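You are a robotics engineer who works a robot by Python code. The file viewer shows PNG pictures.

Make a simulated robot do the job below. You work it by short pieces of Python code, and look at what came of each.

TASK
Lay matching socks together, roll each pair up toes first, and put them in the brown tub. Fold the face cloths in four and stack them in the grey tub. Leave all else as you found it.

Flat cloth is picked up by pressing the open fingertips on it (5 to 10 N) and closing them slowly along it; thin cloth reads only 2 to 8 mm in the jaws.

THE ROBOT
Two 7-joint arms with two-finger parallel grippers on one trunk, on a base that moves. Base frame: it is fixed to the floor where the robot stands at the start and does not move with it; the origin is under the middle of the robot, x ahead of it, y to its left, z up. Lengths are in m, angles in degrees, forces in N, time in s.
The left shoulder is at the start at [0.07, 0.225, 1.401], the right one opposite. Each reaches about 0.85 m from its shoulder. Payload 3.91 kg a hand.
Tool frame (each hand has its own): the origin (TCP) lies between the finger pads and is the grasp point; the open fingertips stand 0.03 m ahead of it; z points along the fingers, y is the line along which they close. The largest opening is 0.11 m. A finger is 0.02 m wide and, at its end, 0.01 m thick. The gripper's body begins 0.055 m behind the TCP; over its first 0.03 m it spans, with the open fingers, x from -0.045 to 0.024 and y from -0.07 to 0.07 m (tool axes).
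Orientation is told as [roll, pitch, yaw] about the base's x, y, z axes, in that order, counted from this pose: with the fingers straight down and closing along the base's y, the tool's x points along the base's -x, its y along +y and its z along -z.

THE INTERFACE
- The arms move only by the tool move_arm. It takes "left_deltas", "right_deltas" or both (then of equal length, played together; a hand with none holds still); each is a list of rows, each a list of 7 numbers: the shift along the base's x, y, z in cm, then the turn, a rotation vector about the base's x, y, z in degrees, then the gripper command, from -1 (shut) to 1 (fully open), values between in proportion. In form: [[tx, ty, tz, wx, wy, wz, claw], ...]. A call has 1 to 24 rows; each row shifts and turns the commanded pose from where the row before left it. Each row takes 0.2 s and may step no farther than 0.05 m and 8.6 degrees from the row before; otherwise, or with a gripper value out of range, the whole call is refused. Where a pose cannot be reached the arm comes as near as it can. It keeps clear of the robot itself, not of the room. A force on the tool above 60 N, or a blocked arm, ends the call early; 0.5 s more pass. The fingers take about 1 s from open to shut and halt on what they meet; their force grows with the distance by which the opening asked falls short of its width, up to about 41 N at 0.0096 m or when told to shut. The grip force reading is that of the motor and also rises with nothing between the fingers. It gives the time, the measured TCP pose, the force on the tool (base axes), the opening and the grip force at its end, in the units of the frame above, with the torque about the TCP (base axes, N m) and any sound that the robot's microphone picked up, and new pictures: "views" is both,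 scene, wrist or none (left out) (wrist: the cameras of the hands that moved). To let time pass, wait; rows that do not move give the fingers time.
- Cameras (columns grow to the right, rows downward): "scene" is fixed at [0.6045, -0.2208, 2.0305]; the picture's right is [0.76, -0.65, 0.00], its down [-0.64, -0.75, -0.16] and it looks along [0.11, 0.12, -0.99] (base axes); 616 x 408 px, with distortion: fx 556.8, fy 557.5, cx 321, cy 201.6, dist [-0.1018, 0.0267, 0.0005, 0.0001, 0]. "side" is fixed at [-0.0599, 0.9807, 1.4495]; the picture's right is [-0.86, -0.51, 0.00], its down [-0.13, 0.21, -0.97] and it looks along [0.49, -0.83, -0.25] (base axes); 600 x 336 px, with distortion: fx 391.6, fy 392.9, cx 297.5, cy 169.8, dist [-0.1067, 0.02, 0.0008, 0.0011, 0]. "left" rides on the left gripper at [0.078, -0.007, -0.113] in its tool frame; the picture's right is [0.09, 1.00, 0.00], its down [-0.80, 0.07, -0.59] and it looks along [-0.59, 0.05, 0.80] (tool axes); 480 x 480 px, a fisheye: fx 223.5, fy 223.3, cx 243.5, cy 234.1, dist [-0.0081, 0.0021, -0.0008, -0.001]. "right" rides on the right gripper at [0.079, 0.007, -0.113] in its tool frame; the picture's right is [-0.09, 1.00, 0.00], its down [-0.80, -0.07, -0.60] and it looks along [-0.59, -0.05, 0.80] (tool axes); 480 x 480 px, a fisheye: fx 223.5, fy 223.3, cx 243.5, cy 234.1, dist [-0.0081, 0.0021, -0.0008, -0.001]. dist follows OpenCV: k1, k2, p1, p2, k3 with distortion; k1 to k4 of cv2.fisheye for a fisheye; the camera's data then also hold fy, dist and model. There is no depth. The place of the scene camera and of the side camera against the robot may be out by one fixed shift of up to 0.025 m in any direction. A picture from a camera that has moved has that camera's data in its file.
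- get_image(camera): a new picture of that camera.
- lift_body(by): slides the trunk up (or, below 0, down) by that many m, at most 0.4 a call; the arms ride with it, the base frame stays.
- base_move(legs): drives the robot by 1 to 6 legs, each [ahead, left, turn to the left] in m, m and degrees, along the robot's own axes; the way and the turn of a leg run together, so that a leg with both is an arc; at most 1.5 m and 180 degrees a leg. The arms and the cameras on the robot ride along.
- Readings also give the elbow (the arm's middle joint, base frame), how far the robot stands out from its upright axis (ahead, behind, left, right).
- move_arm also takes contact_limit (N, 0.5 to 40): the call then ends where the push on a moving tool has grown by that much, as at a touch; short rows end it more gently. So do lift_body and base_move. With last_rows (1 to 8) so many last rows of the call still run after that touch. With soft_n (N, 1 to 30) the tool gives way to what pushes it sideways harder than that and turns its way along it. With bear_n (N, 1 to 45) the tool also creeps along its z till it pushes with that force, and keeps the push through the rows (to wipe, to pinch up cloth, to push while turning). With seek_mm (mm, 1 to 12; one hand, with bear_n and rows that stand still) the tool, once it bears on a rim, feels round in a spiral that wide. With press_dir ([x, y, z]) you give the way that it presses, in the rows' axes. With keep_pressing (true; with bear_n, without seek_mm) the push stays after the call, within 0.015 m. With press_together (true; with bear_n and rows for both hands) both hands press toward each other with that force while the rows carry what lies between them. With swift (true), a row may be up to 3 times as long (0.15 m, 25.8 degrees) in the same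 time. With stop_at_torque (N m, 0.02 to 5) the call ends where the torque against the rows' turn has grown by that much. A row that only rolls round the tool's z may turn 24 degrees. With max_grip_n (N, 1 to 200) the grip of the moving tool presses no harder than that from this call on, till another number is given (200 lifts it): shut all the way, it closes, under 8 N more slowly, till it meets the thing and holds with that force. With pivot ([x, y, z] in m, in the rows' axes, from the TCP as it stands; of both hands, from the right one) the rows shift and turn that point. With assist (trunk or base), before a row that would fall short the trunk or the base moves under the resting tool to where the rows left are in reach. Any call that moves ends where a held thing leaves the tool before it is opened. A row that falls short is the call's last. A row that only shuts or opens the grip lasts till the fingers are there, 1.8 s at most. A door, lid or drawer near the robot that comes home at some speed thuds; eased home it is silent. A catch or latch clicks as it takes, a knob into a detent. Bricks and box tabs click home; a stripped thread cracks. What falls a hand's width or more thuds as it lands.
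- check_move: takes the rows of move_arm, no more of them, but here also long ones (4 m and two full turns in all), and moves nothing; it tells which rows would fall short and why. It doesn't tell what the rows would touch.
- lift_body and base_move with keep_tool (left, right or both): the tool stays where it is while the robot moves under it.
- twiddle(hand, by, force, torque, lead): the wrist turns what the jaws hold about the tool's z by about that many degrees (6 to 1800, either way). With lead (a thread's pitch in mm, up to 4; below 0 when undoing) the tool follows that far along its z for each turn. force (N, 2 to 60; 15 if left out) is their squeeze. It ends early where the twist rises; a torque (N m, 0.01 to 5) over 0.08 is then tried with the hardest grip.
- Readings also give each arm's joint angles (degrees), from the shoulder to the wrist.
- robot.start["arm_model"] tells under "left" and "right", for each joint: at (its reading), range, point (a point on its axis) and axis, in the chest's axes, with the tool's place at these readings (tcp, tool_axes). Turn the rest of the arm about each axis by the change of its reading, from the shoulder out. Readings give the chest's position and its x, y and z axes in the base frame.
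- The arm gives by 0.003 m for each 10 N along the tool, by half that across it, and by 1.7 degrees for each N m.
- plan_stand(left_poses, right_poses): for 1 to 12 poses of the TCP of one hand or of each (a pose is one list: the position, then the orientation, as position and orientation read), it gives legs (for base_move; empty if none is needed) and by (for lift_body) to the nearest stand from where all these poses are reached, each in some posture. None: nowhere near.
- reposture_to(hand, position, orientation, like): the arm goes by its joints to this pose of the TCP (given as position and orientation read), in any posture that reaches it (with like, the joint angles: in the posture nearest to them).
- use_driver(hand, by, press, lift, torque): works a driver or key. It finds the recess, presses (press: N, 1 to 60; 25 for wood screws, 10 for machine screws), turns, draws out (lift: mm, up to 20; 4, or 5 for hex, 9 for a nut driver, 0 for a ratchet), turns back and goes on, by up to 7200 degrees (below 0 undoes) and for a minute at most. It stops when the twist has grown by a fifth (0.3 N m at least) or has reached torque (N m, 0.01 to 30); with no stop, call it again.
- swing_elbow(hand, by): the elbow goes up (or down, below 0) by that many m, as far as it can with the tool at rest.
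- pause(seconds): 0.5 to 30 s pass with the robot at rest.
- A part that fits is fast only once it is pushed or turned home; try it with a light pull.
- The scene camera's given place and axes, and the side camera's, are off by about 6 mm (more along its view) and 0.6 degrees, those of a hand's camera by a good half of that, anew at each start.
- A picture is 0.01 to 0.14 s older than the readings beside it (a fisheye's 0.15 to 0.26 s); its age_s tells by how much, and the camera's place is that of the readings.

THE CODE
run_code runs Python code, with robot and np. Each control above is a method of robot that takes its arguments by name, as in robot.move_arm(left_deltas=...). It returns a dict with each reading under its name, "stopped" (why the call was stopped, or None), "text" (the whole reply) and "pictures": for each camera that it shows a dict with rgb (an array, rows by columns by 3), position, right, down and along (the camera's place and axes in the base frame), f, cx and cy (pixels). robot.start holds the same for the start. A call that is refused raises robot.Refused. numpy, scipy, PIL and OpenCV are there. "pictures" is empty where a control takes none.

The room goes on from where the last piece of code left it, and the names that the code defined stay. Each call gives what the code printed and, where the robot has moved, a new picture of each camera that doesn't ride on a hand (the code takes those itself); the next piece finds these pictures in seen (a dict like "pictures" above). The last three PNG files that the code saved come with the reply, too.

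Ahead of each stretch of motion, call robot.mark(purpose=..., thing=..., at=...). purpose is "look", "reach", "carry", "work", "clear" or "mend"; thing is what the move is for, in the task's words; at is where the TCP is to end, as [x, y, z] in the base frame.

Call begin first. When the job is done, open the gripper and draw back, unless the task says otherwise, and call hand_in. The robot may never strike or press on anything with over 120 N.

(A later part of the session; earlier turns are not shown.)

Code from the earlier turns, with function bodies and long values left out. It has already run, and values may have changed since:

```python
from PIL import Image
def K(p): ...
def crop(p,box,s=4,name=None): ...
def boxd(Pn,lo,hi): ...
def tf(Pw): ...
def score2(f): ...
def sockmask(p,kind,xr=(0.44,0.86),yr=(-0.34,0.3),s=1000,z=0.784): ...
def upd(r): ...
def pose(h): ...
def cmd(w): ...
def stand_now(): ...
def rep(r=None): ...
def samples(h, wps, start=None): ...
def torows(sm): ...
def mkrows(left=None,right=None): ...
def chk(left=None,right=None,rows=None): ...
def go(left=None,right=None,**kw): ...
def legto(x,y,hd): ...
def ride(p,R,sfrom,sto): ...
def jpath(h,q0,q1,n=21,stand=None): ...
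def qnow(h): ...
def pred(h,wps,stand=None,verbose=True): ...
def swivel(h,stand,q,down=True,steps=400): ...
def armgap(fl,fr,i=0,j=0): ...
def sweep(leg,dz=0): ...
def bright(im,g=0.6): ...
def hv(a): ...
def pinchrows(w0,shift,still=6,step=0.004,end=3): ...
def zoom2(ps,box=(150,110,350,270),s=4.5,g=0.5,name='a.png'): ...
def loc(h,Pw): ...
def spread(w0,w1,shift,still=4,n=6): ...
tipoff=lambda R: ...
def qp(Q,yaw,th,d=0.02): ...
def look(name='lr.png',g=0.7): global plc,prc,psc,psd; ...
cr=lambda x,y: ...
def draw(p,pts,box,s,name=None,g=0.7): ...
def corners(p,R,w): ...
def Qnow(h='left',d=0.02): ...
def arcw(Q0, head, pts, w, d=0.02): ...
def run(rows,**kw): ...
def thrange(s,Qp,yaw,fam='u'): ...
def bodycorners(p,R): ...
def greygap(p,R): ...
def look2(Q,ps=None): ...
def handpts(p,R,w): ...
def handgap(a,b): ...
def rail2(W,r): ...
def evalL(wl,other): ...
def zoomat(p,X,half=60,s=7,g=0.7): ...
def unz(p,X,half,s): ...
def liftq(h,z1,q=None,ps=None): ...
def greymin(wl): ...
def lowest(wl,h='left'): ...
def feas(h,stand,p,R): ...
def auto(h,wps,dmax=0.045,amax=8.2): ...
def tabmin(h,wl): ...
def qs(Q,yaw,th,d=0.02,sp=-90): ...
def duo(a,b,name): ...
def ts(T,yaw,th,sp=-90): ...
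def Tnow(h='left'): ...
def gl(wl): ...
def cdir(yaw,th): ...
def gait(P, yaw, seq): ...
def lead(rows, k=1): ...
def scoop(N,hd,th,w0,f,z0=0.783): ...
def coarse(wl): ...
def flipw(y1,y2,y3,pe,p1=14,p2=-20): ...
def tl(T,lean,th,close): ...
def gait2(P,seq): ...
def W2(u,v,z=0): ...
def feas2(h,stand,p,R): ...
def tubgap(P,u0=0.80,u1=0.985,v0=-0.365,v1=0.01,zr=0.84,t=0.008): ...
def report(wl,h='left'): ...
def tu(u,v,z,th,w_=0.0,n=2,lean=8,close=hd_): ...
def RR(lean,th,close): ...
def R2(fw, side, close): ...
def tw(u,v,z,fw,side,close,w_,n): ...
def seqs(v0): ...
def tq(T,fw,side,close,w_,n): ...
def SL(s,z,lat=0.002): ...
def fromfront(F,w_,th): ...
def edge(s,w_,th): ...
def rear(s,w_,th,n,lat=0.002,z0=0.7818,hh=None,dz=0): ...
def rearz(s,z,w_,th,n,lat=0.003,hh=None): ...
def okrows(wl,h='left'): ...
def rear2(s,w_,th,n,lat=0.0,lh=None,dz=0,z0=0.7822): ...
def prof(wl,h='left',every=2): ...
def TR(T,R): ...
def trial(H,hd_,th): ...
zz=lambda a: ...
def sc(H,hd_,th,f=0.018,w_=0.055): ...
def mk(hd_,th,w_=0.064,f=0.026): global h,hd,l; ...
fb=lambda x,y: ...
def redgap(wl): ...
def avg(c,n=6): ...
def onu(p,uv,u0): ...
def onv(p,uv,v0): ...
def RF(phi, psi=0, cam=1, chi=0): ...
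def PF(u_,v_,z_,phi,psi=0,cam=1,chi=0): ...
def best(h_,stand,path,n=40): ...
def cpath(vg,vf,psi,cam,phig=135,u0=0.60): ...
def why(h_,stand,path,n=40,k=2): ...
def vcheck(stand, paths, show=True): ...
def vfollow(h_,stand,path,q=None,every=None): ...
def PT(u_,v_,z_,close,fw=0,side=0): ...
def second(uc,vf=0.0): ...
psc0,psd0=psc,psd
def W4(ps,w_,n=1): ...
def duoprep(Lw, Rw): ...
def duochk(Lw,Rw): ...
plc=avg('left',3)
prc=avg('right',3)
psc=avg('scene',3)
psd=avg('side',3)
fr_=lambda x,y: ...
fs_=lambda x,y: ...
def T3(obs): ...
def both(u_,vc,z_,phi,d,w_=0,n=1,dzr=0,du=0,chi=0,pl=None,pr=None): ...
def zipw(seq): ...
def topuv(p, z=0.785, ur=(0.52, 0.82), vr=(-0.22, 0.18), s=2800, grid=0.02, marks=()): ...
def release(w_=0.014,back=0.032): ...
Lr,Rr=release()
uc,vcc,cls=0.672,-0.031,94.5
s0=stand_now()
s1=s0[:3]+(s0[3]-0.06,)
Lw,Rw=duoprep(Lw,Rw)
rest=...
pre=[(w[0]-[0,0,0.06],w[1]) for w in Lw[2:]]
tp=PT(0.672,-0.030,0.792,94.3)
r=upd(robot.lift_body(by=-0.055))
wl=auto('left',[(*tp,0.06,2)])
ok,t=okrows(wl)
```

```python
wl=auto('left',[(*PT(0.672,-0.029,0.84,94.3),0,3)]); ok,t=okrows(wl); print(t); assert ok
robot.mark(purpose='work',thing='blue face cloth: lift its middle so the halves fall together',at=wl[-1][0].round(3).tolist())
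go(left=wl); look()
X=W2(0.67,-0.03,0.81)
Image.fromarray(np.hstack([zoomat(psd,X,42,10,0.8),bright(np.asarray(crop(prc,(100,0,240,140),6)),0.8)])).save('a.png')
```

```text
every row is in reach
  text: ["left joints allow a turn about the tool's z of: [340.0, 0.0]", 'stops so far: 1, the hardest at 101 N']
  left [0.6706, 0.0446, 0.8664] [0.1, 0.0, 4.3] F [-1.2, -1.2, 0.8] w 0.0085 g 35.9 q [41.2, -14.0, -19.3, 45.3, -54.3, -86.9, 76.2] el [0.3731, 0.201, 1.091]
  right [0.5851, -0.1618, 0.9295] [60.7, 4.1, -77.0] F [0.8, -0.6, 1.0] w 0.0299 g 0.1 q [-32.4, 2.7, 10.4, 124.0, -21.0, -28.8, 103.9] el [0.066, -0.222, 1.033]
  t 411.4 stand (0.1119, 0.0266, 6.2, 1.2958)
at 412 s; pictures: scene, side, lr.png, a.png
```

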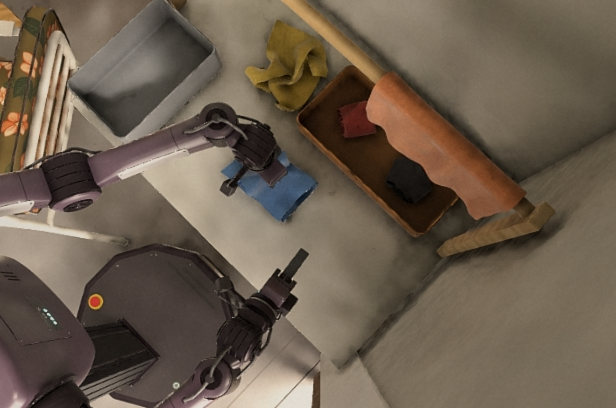

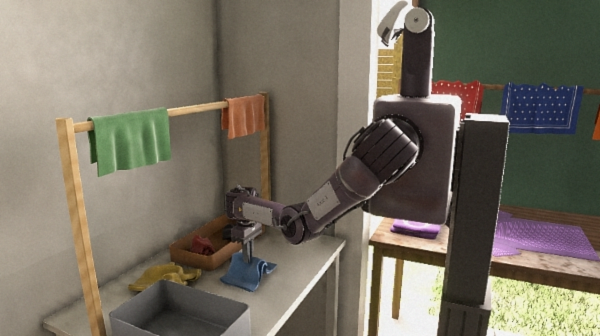

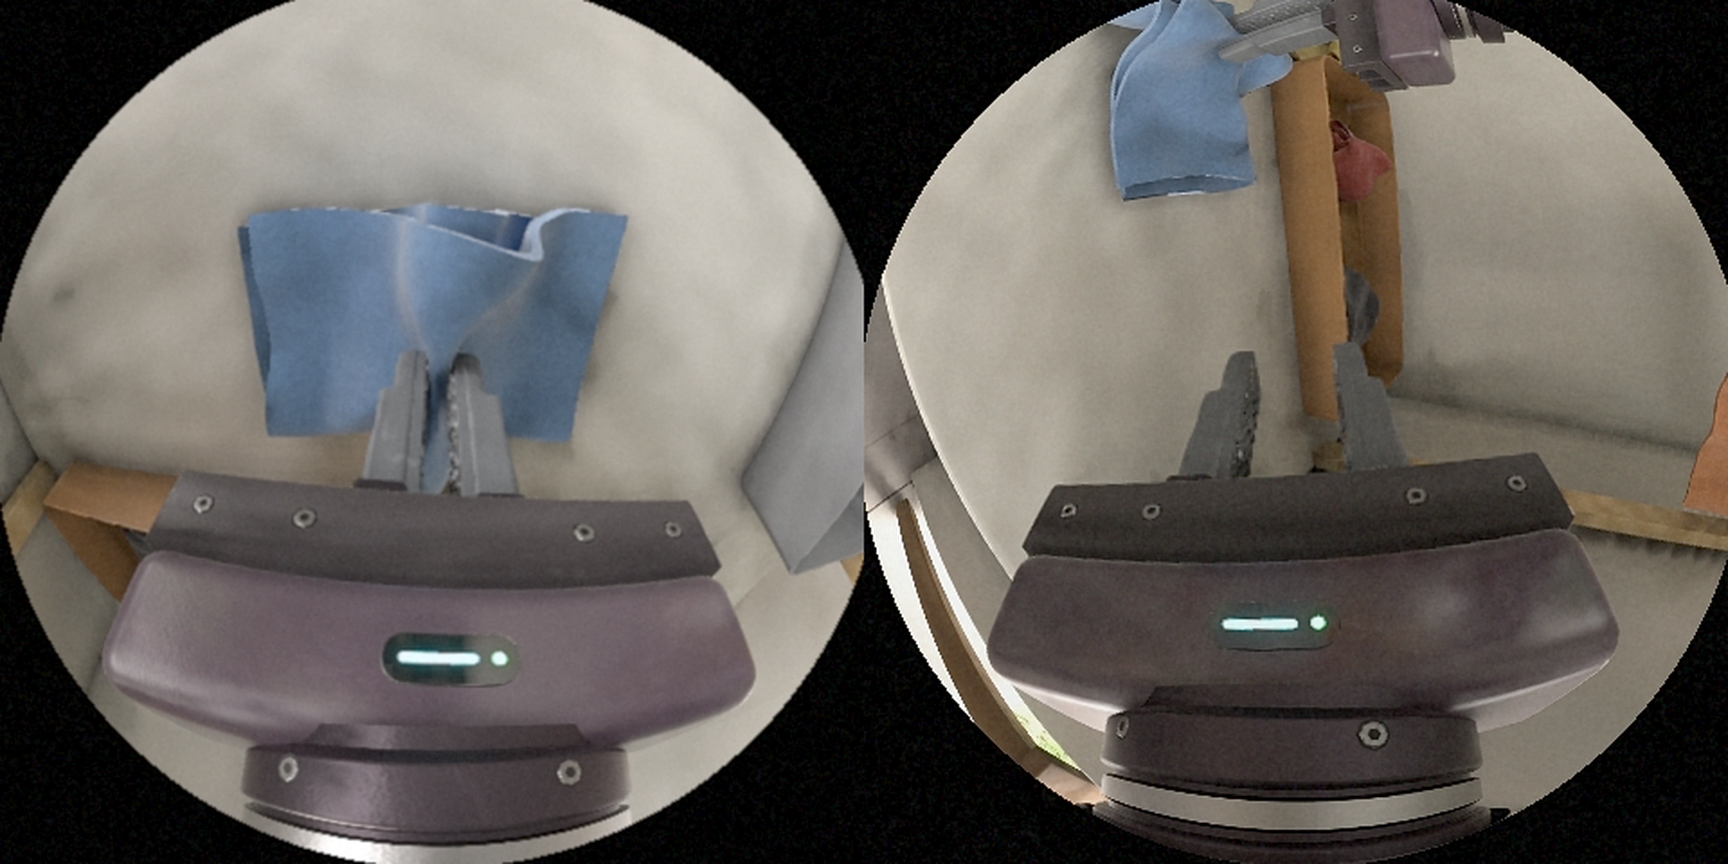

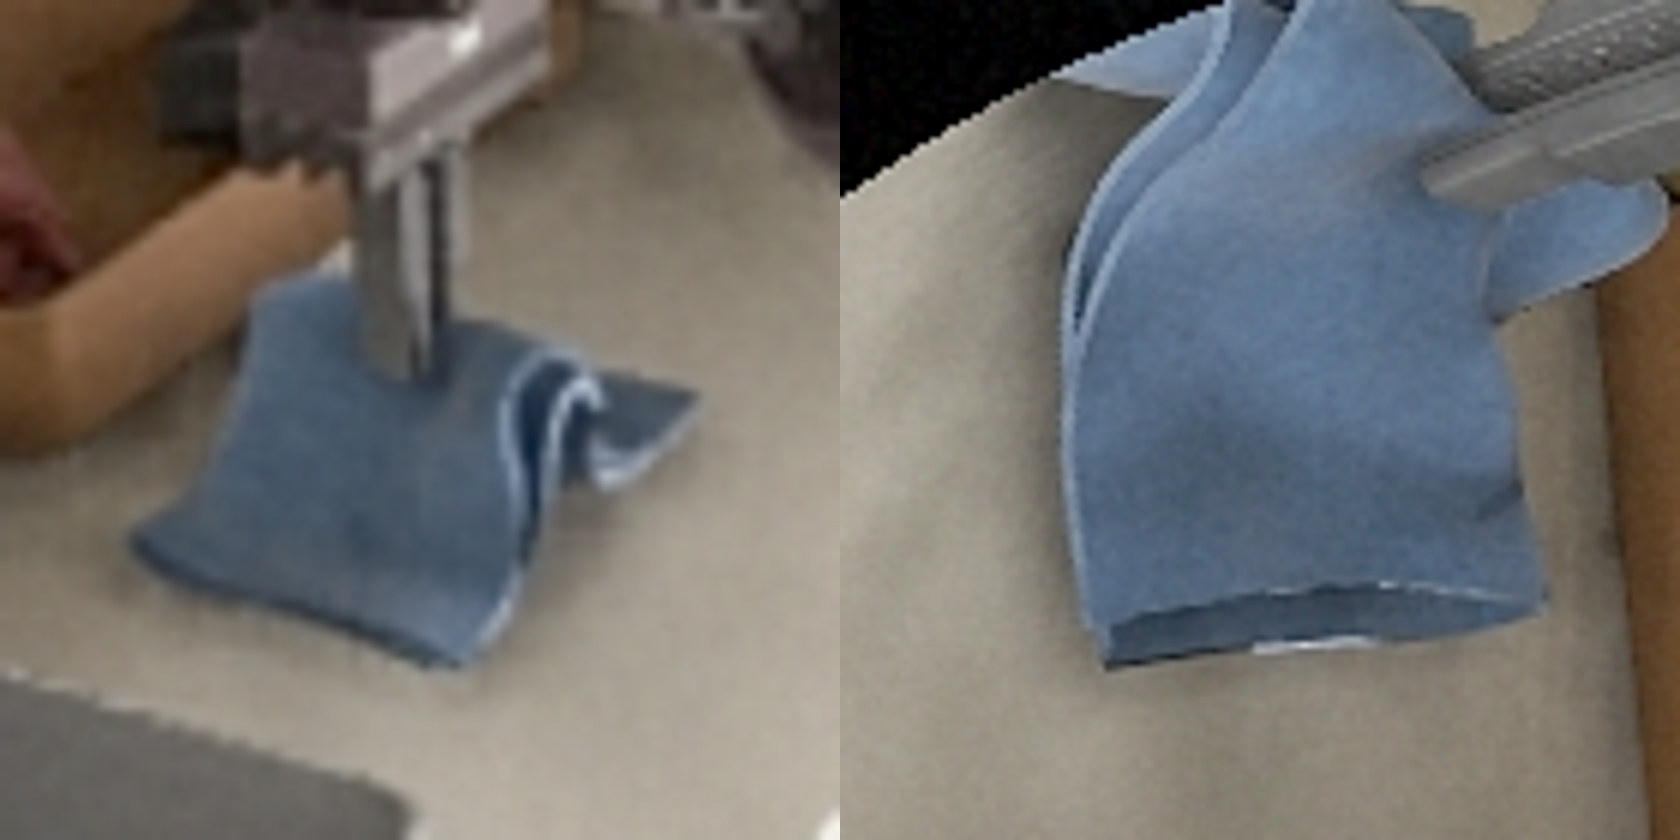

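```python
wl=auto('left',[(*PT(0.672,-0.025,0.90,94.3),0,2),(*PT(0.675,0.02,0.95,80,6),0,3)]); r_,f_=report(wl); assert 'every row' in r_['text']
robot.mark(purpose='carry',thing='blue face cloth to the grey tub',at=wl[-1][0].round(3).tolist())
go(left=wl); look()
X=Tnow()-[0,0,0.05]
Image.fromarray(np.hstack([zoomat(psd,X,42,10,0.8),bright(np.asarray(crop(plc,(140,50,350,260),4)),0.8)])).save('a.png')
```

```text
pred left err 0.0000 [  33.  -21.   -2.   72.  -57. -111.   51.] el [0.34 0.17 1.07] {'wall': 0.335, 'rail': 0.092, 'postL': 0.341, 'back': 0.346, 'grey': 0.187, 'brown': 0.106, 'chest': -0.0}
 grey 0.204 tub 0.116 rail 0.104 hand 0.121 low 0.836 rows 5
check: every row is in reach
  text: ["left joints allow a turn about the tool's z of: [330.0, -40.0]", 'stops so far: 1, the hardest at 101 N']
  left [0.6653, 0.092, 0.9807] [1.7, -5.8, -10.1] F [-1.9, -1.8, 1.6] w 0.0082 g 35.6 q [96.2, 5.8, -110.8, 70.8, -70.3, 6.7, 140.3] el [0.457, 0.301, 1.323]
  right [0.585, -0.1613, 0.9297] [60.7, 4.1, -77.0] F [0.3, -0.9, 1.3] w 0.0299 g 0.1 q [-32.4, 2.7, 10.3, 123.8, -20.9, -28.6, 103.7] el [0.066, -0.222, 1.034]
  t 415.5 stand (0.1119, 0.0267, 6.2, 1.2972)
at 418 s; pictures: scene, side, lr.png, a.png
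```

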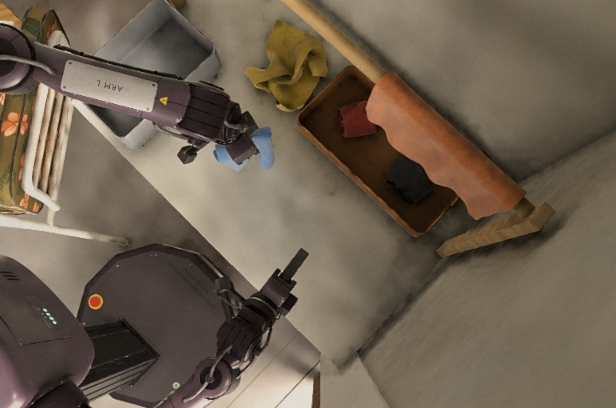

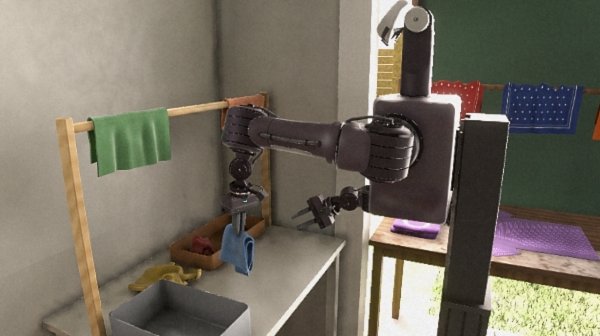

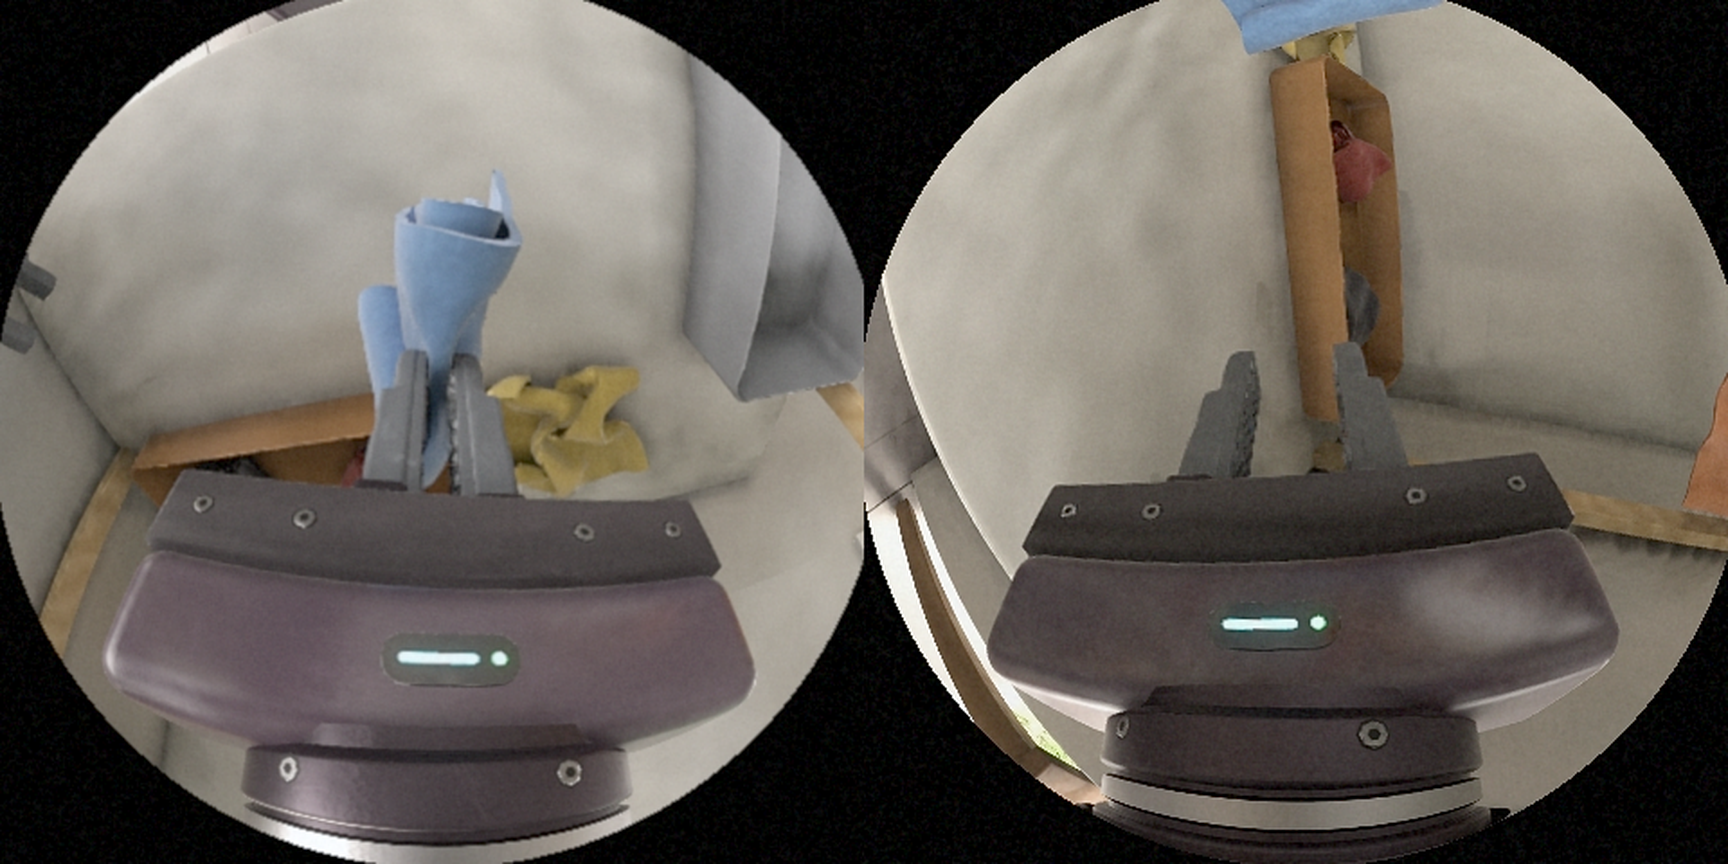

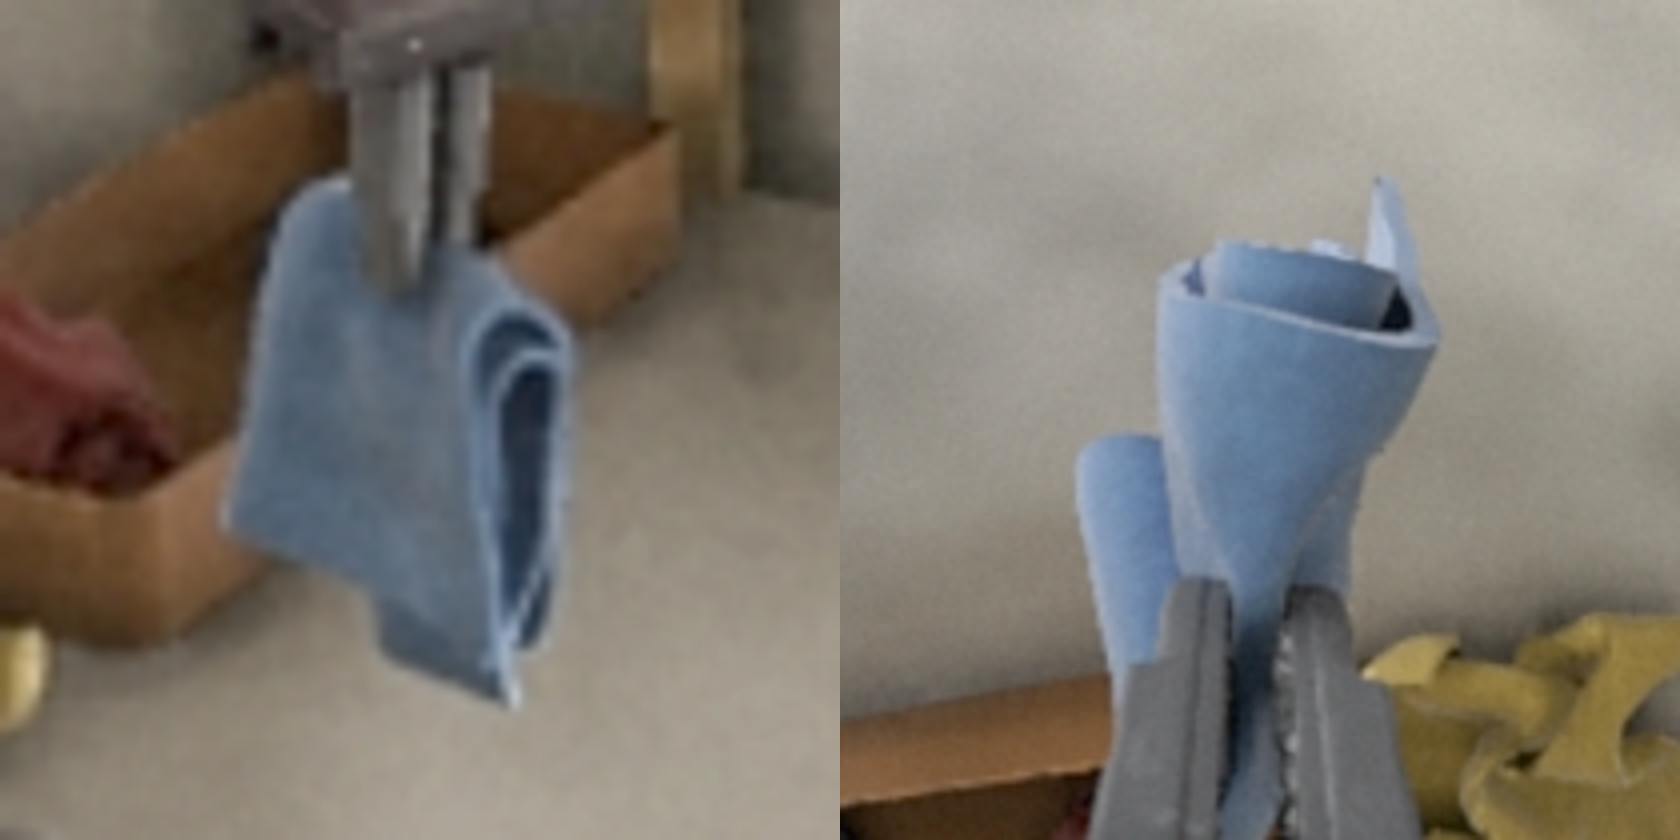

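```python
def greygap2(P_,u0=0.50,u1=0.79,v0=0.246,v1=0.44,zr=0.882,t=0.008):
    T=tf(P_); return min(boxd(T,[u0,v0,0],[u0+t,v1,zr]).min(),boxd(T,[u1-t,v0,0],[u1,v1,zr]).min(),boxd(T,[u0,v0,0],[u1,v0+t,zr]).min(),boxd(T,[u0,v1-t,0],[u1,v1,zr]).min())
Image.fromarray(bright(np.hstack([topuv(psc0,z=0.88,ur=(0.45,0.85),vr=(0.18,0.52),s=2200),topuv(psc0,z=0.785,ur=(0.45,0.85),vr=(0.18,0.52),s=2200)]),0.6)).save('a.png')
for nm,path in [('toward',[PT(0.70,0.17,1.02,45,15),PT(0.715,0.335,1.01,6.2,25),PT(0.715,0.335,0.90,6.2,30),PT(0.68,0.335,0.85,6.2,28),PT(0.635,0.335,0.805,6.2,25),PT(0.61,0.335,0.86,6.2,25),PT(0.62,0.33,0.95,6.2,35)]),
                ('away',[PT(0.64,0.17,1.02,45,0),PT(0.585,0.335,1.01,6.2,-15),PT(0.575,0.335,0.90,6.2,-30),PT(0.61,0.335,0.85,6.2,-28),PT(0.655,0.335,0.805,6.2,-25),PT(0.68,0.335,0.86,6.2,-25),PT(0.66,0.33,0.95,6.2,-10)])]:
    print(nm); wl=auto('left',W4(path,0)); prof(wl,every=5); print('greygap',round(min(greygap2(handpts(*s)) for s in samples('left',wl)),3)); vcheck(stand_now(),{'left':path})
```

```text
toward
pred left err 0.0000 [ 118.   73. -145.  120.  -33.  -28.   33.] el [0.22 0.55 1.33] {'wall': 0.382, 'rail': 0.063, 'postL': 0.109, 'back': 0.321, 'grey': -0.034, 'brown': 0.177, 'chest': 0.117}
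0 [0.668 0.092 0.951] [  96.    4. -111.   68.  -70.    8.  139.] rail 0.107 (7) tub 0.160 [0.45 0.3  1.32]
5 [0.678 0.245 1.02 ] [ 111.   30. -119.   90.  -64.    5.   99.] rail 0.075 (9) tub 0.252 [0.4  0.42 1.38]
10 [0.675 0.41  1.01 ] [ 119.   52. -136.   97.  -48.   -2.   43.] rail 0.083 (9) tub 0.368 [0.31 0.51 1.38]
15 [0.64  0.406 0.85 ] [  98.   51. -141.   94.  -24.  -16.   39.] rail 0.213 (6) tub 0.319 [0.33 0.5  1.31]
20 [0.576 0.397 0.905] [ 111.   66. -145.  114.  -30.  -25.   35.] rail 0.235 (9) tub 0.365 [0.25 0.54 1.33]
21 [0.581 0.395 0.95 ] [ 118.   73. -145.  120.  -33.  -28.   33.] rail 0.214 (9) tub 0.372 [0.22 0.55 1.33]
greygap 0.015
   check: every row is in reach
away
pred left err 0.0318 [  99.   34. -122.   63.  -78.   23.   27.] el [0.4  0.44 1.33] {'wall': 0.382, 'rail': 0.008, 'postL': 0.069, 'back': 0.279, 'grey': -0.025, 'brown': 0.177, 'chest': 0.117}
0 [0.668 0.092 0.951] [  96.    4. -111.   68.  -70.    8.  139.] rail 0.107 (7) tub 0.160 [0.45 0.3  1.32]
5 [0.618 0.238 1.02 ] [ 108.   27. -116.   88.  -73.   17.  102.] rail 0.106 (9) tub 0.281 [0.41 0.41 1.38]
10 [0.557 0.369 1.012] [ 113.   39. -135.   82.  -79.   32.   34.] rail 0.106 (7) tub 0.372 [0.36 0.46 1.38]
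15 [0.553 0.397 0.875] [  80.   11. -145.   28.  -82.   53.   11.] rail 0.086 (6) tub 0.308 [0.44 0.34 1.23]
20 [0.64  0.406 0.86 ] [  84.   11. -145.   28.  -75.   53.   17.] rail 0.044 (6) tub 0.289 [0.44 0.34 1.25]
23 [0.62  0.399 0.95 ] [  99.   34. -122.   63.  -78.   23.   27.] rail 0.056 (6) tub 0.334 [0.4  0.44 1.33]
greygap 0.015
   check: left hand would fall short: row 5, 6 (row 5: joint 3, 5 at its end (1 is at the shoulder); short by 0.056 m and 2.0 degrees; another posture of the arm reaches the last pose; with assist the robot looks for a place from which the rows are in reach)
at 418 s; pictures: scene, side, a.png
```

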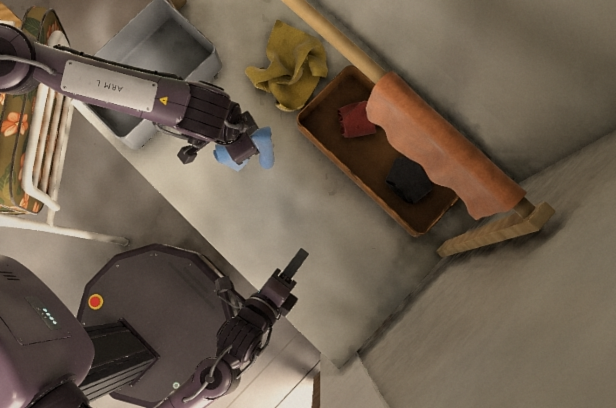

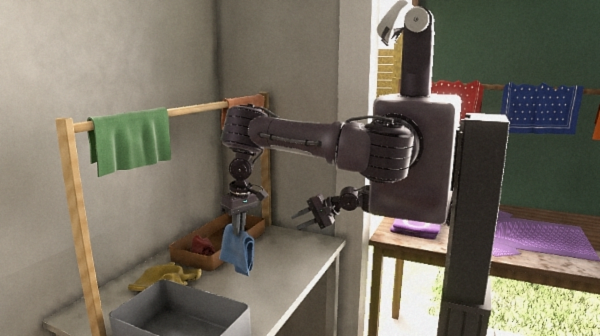

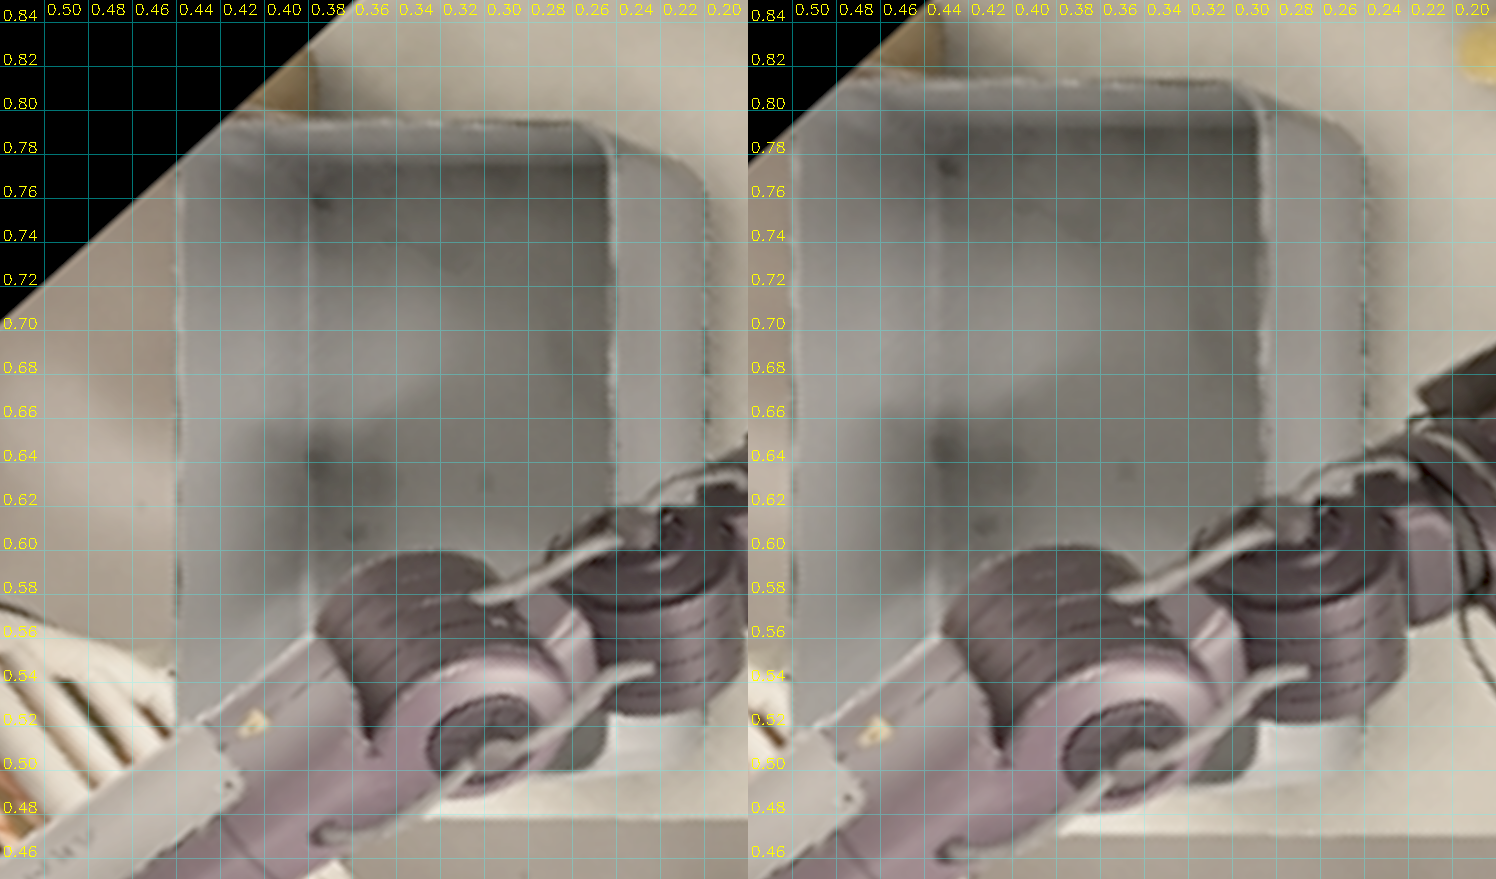

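```python
path=[PT(0.695,0.13,1.015,55,10),PT(0.72,0.29,1.02,15,15),PT(0.733,0.334,0.985,6.2,15),PT(0.735,0.334,0.925,6.2,15)]
wl=auto('left',W4(path,0,2)); r_,f_=report(wl); assert 'every row' in r_['text']
robot.mark(purpose='carry',thing='blue face cloth into the grey tub',at=wl[-1][0].round(3).tolist())
go(left=wl); look(); print(tf(Tnow()))
X=Tnow()-[0,0,0.03]
Image.fromarray(np.hstack([zoomat(psd,X,52,8.08,0.8)[:840],bright(np.asarray(crop(plc,(140,50,350,260),4)),0.8)])).save('a.png')
```

```text
pred left err 0.0000 [ 105.   39. -135.   77.  -45.    9.   41.] el [0.37 0.46 1.35] {'wall': 0.382, 'rail': 0.043, 'postL': 0.084, 'back': 0.285, 'grey': 0.066, 'brown': 0.177, 'chest': 0.117}
 grey 0.04 tub 0.16 rail 0.056 hand 0.177 low 0.922 rows 13
check: every row is in reach
  text: ["left joints allow a turn about the tool's z of: [220.0, -150.0]", 'stops so far: 1, the hardest at 101 N']
  left [0.6864, 0.4112, 0.9541] [15.0, 0.3, -83.7] F [-1.2, 0.0, 1.4] w 0.0078 g 33.2 q [100.4, 44.3, -124.4, 77.9, -52.6, 3.6, 36.2] el [0.363, 0.478, 1.325]
  right [0.5845, -0.1601, 0.9301] [60.7, 4.0, -77.0] F [1.4, -0.6, 0.8] w 0.0299 g 0.1 q [-32.5, 2.7, 10.4, 124.2, -21.1, -28.9, 104.0] el [0.066, -0.222, 1.032]
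  t 421.5 stand (0.1119, 0.0266, 6.2, 1.2947)
[0.7346 0.3348 0.9251]
at 423 s; pictures: scene, side, lr.png, a.png
```

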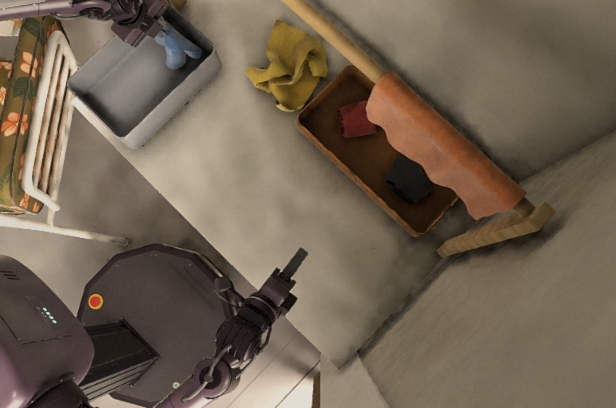

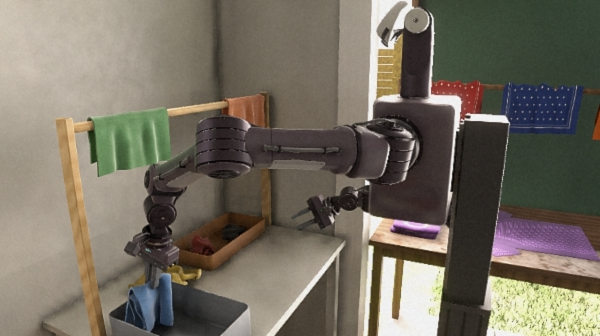

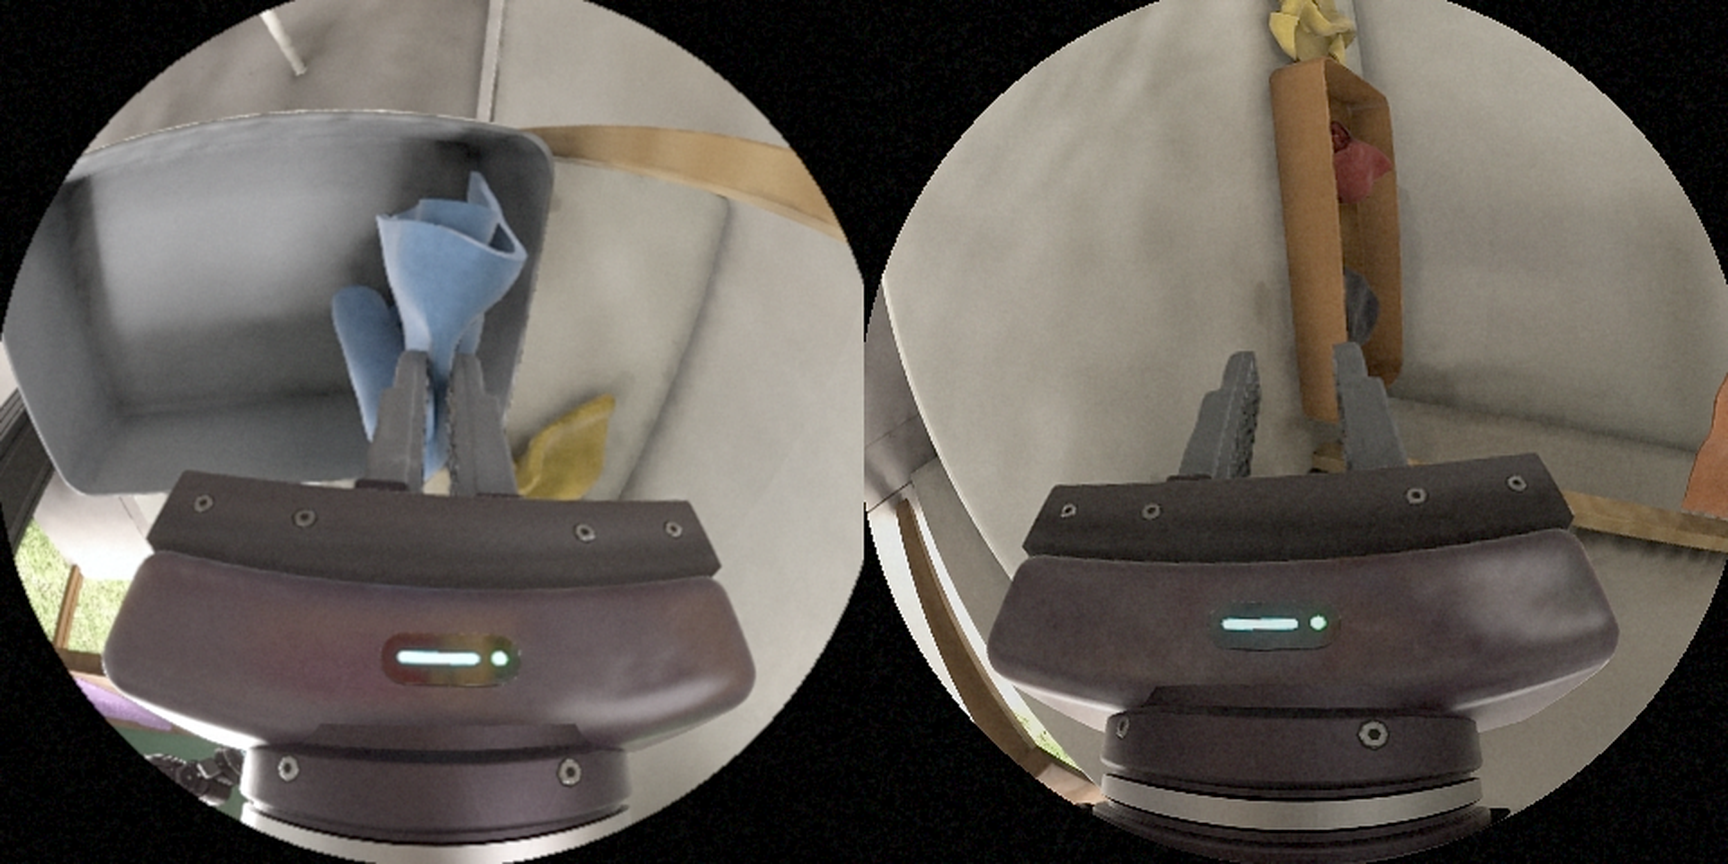

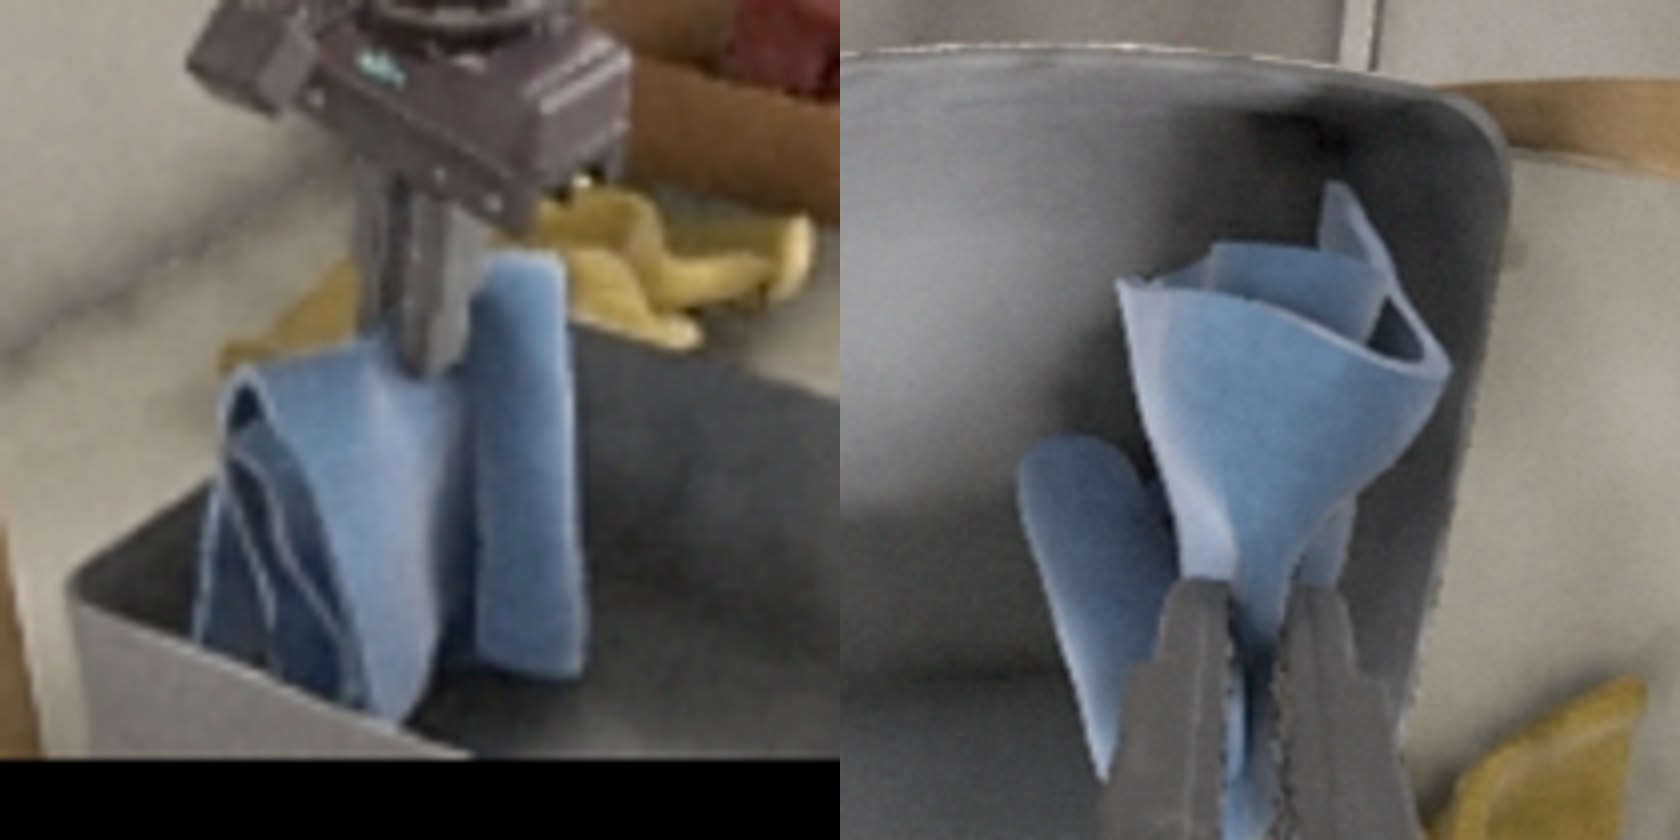

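```python
psc=avg('scene',5); plc=avg('left',3)
Image.fromarray(np.hstack([bright(np.asarray(crop(psc,(140,10,220,90),10.5)),0.7),bright(np.asarray(crop(plc,(160,80,320,280),4.2)),0.8)])).save('a.png')
g=unz(psd,X,52,8.08); fb=lambda x,y:np.array([140+(x-840)/4,50+y/4])
print('tube bottom',T3([(plc,fb(1030,455)),(psd,g(580,672))]))
print('tube bottom2',T3([(plc,fb(1120,445)),(psd,g(482,665))]))
print('hem top',T3([(plc,fb(1447,368)),(psd,g(240,372))]))
```

```text
tube bottom (array([0.6987, 0.3232, 0.8039]), [array([-2.4,  4. ]), array([-1.9,  1. ])])
tube bottom2 (array([0.7283, 0.3299, 0.8042]), [array([-0.1,  0.2]), array([-0.1,  0. ])])
hem top (array([0.7585, 0.3851, 0.9355]), [array([-3. ,  1.8]), array([-0.9, -0.1])])
at 423 s; pictures: a.png
```

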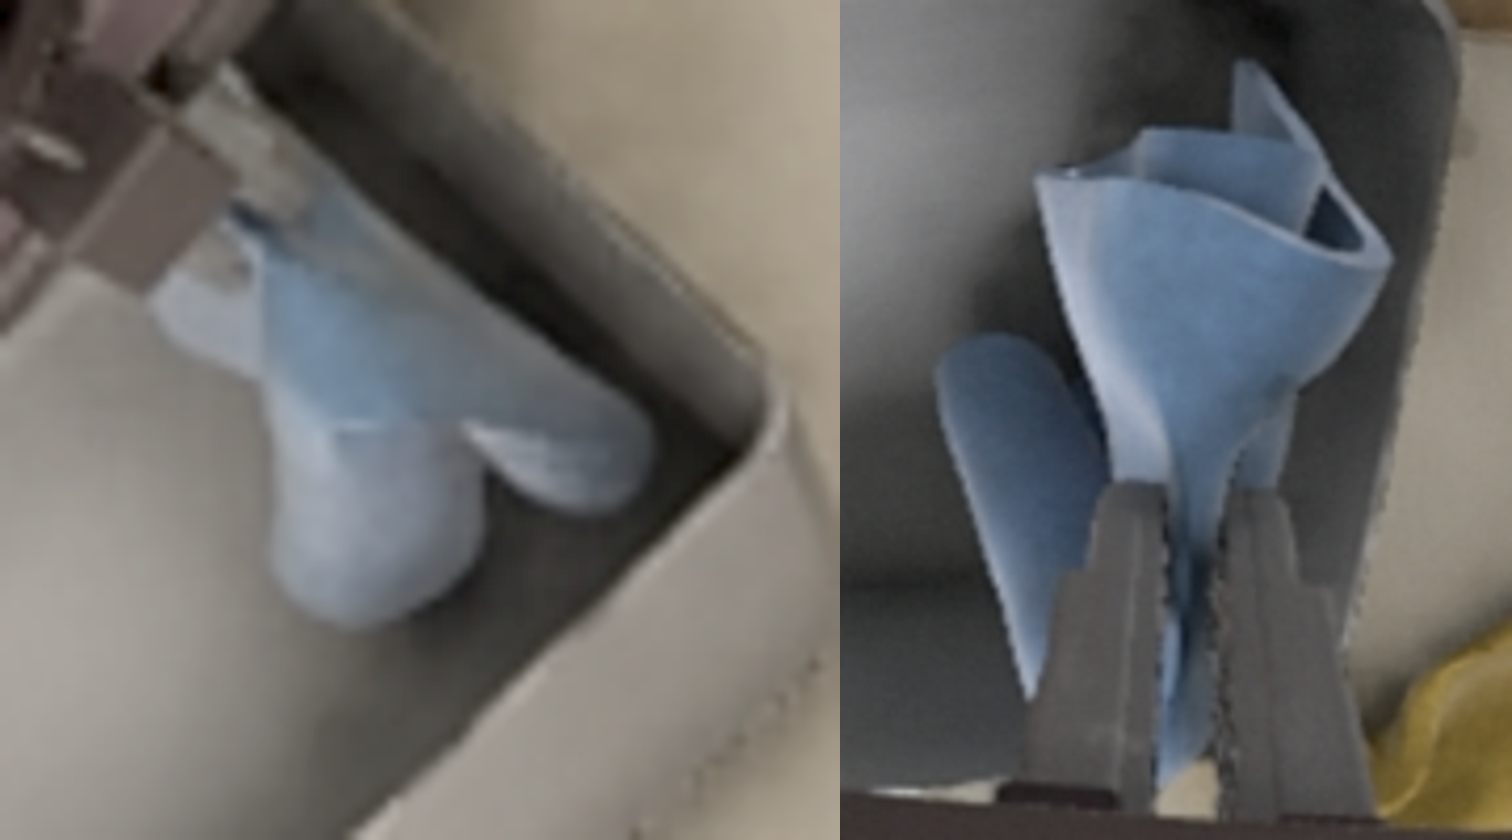

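```python
path=[PT(0.738,0.313,0.912,6.2,15),PT(0.733,0.315,0.897,6.2,16),PT(0.70,0.338,0.885,6.2,20),PT(0.668,0.347,0.862,6.2,24)]
wl=auto('left',W4(path,0,2)); r_,f_=report(wl); assert 'every row' in r_['text']; print(min(greygap2(handpts(*s)) for s in samples('left',wl)))
robot.mark(purpose='carry',thing='blue face cloth: lay it down in the grey tub',at=wl[-1][0].round(3).tolist())
go(left=wl); look(); print(tf(Tnow()))
Image.fromarray(np.hstack([bright(np.asarray(crop(psc,(120,10,220,110),8.4)),0.7),bright(np.asarray(crop(plc,(150,70,370,280),4)),0.8)])).save('a.png')
```

```text
pred left err 0.0000 [  94.   58. -129.   95.  -35.  -14.   34.] el [0.3  0.52 1.3 ] {'wall': 0.702, 'rail': 0.081, 'postL': 0.084, 'back': 0.282, 'grey': 0.001, 'brown': 0.301, 'chest': 0.185}
 grey 0.0 tub 0.304 rail 0.092 hand 0.434 low 0.857 rows 8
check: every row is in reach
0.04169874944609163
  text: ["left joints allow a turn about the tool's z of: [210.0, -150.0]", 'stops so far: 1, the hardest at 101 N']
  left [0.615, 0.4153, 0.8895] [23.9, -0.3, -84.3] F [0.6, -0.7, 1.7] w 0.0078 g 32.8 q [91.5, 60.3, -123.9, 95.9, -36.9, -15.5, 31.3] el [0.297, 0.526, 1.289]
  right [0.5848, -0.1599, 0.9301] [60.7, 4.0, -77.0] F [1.5, -1.1, 1.0] w 0.0299 g 0.0 q [-32.3, 2.8, 10.3, 123.9, -20.9, -28.8, 103.9] el [0.066, -0.222, 1.032]
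  t 425.8 stand (0.1119, 0.0266, 6.2, 1.2958)
[0.6684 0.3462 0.8621]
at 426 s; pictures: scene, side, lr.png, a.png
```

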